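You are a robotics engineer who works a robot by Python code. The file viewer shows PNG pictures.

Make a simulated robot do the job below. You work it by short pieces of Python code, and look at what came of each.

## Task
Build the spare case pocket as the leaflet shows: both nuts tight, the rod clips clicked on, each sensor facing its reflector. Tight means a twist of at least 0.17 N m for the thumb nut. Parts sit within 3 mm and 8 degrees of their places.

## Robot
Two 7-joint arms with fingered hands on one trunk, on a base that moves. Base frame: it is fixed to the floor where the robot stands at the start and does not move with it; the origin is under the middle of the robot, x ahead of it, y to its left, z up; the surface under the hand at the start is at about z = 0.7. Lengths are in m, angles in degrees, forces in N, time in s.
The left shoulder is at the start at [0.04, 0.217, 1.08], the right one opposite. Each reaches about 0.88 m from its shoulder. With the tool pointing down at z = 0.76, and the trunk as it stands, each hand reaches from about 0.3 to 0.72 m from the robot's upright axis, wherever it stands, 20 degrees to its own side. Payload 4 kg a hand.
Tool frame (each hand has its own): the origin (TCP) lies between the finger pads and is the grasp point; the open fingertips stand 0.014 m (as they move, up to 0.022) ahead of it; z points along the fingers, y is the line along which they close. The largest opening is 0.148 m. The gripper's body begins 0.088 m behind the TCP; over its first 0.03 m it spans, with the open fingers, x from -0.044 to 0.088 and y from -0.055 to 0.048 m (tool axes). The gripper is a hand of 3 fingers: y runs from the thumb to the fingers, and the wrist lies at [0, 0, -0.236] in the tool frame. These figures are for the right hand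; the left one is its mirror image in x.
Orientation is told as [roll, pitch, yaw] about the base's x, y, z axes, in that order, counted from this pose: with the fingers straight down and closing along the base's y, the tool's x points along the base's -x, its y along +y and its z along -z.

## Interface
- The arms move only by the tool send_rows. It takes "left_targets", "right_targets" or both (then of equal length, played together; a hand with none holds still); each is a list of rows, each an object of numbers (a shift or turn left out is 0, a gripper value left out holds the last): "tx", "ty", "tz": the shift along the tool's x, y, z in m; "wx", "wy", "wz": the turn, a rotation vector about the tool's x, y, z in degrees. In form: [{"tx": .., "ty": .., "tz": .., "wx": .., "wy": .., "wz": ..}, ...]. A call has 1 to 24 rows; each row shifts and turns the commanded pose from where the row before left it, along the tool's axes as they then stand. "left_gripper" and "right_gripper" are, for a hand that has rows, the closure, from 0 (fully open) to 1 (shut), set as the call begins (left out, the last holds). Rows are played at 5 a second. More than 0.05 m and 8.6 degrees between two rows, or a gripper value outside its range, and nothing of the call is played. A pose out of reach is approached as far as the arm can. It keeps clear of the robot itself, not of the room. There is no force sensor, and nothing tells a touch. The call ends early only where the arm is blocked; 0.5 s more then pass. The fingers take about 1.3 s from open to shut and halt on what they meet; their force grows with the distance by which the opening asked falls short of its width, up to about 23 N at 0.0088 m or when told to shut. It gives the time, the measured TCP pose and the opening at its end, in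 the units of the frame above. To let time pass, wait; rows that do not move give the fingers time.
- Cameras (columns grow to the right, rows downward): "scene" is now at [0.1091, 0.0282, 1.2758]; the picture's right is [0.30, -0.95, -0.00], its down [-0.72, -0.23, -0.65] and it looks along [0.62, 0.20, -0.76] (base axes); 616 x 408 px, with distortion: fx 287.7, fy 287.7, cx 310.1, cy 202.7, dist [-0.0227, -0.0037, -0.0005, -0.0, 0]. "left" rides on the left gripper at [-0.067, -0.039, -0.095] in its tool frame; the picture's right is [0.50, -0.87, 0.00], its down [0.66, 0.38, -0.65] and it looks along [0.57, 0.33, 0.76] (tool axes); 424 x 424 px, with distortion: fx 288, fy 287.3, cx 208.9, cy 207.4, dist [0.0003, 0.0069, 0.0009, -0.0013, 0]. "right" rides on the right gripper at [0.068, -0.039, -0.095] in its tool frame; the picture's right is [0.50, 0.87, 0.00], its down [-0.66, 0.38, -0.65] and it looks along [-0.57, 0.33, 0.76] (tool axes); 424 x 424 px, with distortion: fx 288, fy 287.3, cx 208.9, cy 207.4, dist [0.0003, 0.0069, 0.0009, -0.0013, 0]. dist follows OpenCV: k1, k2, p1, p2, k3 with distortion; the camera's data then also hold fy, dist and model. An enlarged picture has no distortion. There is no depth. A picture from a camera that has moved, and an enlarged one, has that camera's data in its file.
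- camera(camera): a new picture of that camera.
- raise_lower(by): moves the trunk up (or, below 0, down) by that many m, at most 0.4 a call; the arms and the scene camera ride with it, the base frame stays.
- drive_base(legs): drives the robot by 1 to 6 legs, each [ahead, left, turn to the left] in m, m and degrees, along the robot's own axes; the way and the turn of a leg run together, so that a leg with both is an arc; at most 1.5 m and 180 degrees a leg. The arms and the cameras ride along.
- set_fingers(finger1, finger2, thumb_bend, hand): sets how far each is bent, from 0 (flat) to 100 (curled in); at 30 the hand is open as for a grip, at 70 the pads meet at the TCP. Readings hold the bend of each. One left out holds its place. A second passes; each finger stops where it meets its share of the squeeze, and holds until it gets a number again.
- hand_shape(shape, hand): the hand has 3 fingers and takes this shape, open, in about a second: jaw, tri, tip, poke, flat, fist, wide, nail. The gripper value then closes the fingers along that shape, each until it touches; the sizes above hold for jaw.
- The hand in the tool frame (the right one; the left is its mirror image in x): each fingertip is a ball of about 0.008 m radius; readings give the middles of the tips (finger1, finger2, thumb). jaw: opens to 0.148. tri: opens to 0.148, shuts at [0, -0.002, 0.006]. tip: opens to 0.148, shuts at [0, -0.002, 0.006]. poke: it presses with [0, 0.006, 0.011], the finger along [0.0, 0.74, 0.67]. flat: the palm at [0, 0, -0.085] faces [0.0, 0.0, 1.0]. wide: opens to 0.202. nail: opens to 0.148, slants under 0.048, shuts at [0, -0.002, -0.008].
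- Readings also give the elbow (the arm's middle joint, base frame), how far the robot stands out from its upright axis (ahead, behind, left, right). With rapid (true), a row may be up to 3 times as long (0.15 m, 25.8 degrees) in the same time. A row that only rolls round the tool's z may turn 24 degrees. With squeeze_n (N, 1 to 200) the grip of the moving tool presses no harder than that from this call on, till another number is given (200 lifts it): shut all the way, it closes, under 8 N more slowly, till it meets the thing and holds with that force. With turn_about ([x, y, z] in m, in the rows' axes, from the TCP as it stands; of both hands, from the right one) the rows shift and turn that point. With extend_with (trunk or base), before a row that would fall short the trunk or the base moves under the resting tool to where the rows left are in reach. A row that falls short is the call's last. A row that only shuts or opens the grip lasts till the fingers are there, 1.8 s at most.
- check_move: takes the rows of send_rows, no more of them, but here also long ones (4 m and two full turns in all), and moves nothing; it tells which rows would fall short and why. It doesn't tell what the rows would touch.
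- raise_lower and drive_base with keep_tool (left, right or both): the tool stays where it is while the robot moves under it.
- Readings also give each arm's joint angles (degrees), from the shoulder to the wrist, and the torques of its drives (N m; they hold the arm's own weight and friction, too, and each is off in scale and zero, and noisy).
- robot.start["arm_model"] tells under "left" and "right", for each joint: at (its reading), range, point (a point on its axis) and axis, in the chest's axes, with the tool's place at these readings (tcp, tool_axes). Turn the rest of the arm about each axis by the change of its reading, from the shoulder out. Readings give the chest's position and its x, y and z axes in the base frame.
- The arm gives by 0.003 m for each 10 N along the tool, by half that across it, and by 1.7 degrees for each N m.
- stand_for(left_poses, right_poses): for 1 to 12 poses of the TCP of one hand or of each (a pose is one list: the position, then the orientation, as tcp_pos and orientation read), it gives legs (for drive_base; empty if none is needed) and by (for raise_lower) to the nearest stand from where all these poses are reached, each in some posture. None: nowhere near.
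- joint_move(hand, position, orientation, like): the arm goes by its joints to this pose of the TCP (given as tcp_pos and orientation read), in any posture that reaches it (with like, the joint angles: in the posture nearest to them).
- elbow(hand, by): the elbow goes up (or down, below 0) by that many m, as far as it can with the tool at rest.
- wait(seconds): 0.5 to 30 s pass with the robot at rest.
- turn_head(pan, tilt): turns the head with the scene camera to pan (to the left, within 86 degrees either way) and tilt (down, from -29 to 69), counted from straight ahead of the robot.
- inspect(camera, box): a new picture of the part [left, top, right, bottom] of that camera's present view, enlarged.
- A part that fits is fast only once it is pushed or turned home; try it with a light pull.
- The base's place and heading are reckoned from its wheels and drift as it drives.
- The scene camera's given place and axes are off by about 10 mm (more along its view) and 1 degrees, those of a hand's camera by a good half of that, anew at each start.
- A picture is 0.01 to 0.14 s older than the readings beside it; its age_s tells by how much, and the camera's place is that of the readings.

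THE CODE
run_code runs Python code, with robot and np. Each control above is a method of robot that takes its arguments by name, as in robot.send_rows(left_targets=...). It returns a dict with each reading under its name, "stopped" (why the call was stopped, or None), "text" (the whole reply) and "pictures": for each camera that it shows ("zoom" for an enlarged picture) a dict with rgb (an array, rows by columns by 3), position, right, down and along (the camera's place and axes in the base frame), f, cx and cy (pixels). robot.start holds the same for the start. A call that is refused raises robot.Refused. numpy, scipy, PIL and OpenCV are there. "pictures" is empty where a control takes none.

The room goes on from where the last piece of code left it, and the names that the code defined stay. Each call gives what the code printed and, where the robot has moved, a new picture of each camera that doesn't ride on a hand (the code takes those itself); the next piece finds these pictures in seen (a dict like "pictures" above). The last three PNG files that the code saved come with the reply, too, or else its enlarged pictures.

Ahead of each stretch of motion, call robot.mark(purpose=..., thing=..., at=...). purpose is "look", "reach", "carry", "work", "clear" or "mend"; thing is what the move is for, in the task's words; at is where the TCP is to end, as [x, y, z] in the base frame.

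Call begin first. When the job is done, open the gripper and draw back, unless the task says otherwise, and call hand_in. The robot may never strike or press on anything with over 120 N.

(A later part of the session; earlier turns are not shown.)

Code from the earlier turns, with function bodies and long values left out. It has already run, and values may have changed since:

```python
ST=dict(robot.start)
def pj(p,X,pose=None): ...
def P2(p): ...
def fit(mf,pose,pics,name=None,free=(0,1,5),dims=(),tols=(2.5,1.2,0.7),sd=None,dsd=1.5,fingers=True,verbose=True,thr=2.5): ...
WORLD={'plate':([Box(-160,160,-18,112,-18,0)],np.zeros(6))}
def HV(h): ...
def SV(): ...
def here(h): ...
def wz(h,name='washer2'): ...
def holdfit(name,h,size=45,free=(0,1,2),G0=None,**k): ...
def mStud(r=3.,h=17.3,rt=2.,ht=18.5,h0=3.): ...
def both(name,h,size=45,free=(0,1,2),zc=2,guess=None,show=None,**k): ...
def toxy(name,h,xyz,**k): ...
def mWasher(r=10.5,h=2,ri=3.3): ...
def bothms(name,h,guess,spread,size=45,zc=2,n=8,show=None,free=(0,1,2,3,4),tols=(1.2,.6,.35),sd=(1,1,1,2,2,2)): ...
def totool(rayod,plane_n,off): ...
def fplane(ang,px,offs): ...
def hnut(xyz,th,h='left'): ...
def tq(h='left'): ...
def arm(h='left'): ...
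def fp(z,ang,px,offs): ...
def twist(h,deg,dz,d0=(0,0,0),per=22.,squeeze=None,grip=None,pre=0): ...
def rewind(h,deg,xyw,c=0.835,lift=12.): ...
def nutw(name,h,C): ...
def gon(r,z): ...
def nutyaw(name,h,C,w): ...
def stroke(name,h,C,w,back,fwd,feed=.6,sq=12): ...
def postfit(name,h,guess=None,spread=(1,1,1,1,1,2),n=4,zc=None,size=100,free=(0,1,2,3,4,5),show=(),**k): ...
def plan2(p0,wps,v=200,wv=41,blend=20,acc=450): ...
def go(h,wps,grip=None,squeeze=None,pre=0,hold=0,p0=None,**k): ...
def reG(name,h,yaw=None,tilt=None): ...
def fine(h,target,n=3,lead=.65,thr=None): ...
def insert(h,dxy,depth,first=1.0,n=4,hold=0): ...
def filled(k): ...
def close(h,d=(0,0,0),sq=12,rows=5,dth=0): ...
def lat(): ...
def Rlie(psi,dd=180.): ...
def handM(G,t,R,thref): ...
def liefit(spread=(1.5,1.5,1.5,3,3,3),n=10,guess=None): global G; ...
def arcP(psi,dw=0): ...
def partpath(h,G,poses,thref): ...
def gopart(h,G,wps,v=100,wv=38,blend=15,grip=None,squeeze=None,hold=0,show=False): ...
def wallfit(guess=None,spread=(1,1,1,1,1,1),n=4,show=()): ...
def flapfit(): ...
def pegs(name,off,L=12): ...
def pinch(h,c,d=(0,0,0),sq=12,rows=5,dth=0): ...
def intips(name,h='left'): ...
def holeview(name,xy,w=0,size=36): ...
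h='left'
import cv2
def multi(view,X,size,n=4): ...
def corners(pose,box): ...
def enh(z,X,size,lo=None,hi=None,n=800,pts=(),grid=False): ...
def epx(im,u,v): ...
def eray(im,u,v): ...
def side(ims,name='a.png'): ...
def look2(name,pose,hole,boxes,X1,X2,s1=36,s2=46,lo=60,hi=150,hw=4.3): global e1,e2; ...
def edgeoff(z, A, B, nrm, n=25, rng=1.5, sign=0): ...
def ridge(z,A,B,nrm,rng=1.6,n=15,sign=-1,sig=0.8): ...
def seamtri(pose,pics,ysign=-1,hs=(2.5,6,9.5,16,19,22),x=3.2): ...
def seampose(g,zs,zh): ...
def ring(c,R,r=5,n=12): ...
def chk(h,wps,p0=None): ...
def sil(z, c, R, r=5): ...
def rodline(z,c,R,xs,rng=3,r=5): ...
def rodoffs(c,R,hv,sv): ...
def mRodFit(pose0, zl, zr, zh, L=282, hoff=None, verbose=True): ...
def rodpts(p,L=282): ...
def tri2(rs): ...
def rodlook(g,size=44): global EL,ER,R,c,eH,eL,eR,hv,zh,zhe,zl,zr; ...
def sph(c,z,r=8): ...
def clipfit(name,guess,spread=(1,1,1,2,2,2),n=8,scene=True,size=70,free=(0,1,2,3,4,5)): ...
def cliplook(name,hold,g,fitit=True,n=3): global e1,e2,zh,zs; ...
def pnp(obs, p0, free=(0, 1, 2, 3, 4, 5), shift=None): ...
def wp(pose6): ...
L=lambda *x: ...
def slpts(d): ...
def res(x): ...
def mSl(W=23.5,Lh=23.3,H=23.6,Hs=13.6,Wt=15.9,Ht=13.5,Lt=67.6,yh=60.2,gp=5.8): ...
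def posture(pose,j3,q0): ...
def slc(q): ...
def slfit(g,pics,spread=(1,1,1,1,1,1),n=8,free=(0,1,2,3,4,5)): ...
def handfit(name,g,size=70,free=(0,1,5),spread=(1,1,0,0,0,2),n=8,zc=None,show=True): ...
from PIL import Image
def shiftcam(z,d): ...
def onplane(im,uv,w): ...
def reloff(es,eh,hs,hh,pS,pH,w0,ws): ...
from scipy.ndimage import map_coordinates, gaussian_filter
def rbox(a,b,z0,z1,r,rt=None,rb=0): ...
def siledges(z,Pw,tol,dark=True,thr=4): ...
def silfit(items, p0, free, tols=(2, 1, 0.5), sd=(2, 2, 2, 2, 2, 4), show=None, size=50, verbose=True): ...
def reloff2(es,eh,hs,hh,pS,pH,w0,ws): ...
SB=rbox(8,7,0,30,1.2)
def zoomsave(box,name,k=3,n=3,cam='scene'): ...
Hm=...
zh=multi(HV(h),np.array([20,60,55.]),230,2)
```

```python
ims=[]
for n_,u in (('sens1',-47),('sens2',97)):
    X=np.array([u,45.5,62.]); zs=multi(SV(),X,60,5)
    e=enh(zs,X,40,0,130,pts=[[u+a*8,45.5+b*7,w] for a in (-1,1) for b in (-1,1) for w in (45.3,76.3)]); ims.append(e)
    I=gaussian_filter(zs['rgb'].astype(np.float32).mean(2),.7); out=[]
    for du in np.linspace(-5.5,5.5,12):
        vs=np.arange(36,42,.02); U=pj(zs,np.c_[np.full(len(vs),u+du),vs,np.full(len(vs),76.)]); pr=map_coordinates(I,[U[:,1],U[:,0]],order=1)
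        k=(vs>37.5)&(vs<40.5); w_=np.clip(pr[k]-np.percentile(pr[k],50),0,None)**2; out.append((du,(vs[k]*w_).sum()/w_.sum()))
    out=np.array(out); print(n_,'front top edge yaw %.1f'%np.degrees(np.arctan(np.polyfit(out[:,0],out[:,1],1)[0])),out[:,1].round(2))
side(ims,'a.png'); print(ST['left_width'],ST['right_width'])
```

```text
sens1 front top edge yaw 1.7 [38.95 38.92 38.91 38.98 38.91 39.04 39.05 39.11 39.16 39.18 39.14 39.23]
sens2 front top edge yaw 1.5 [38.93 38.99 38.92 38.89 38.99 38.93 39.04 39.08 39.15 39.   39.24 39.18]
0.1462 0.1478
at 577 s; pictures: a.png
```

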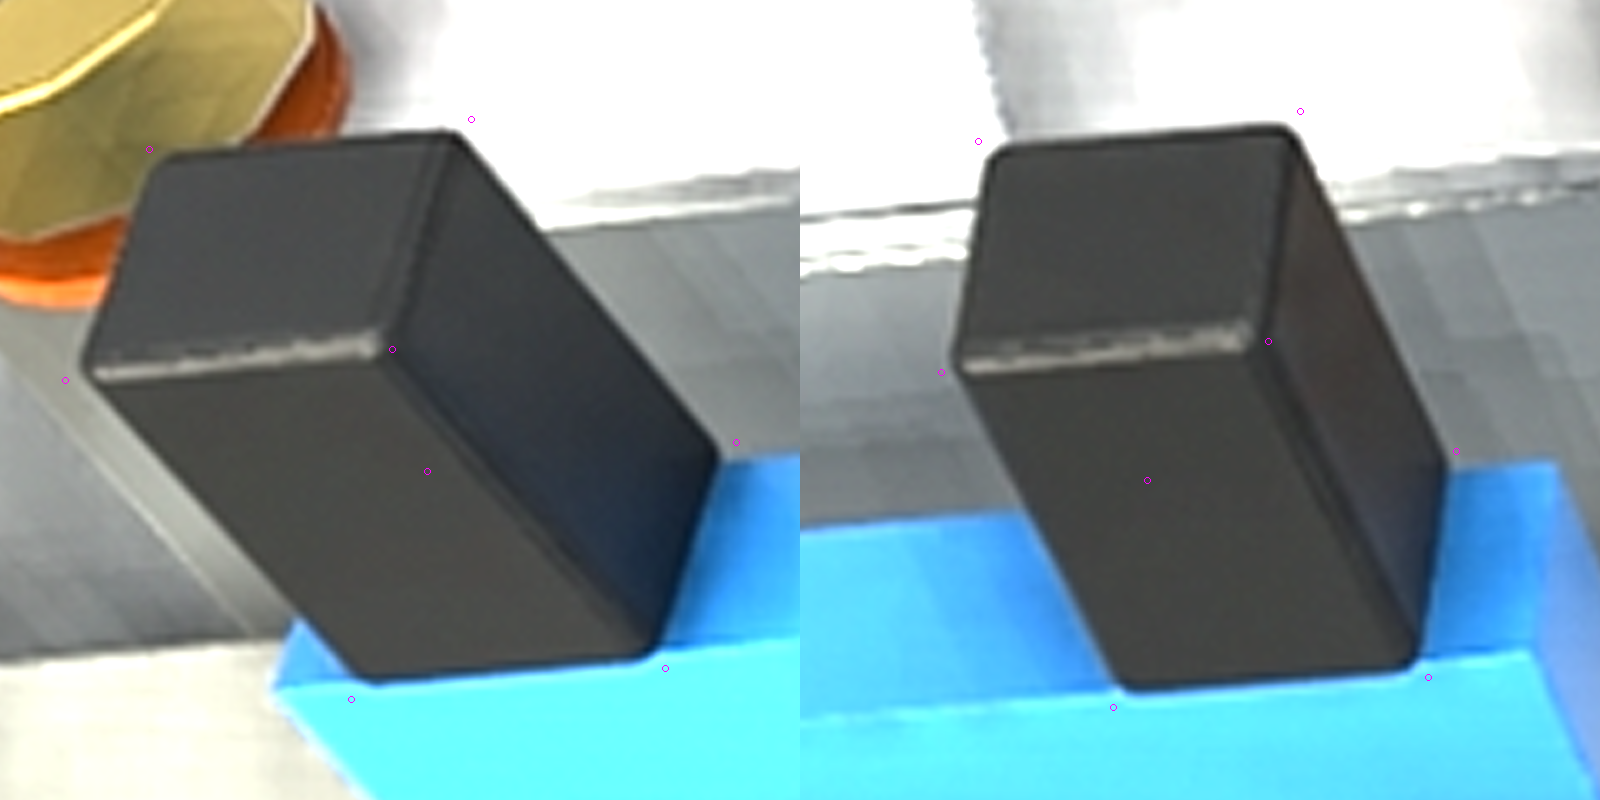

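Request:
hand_in()

```text
Handed in.
```

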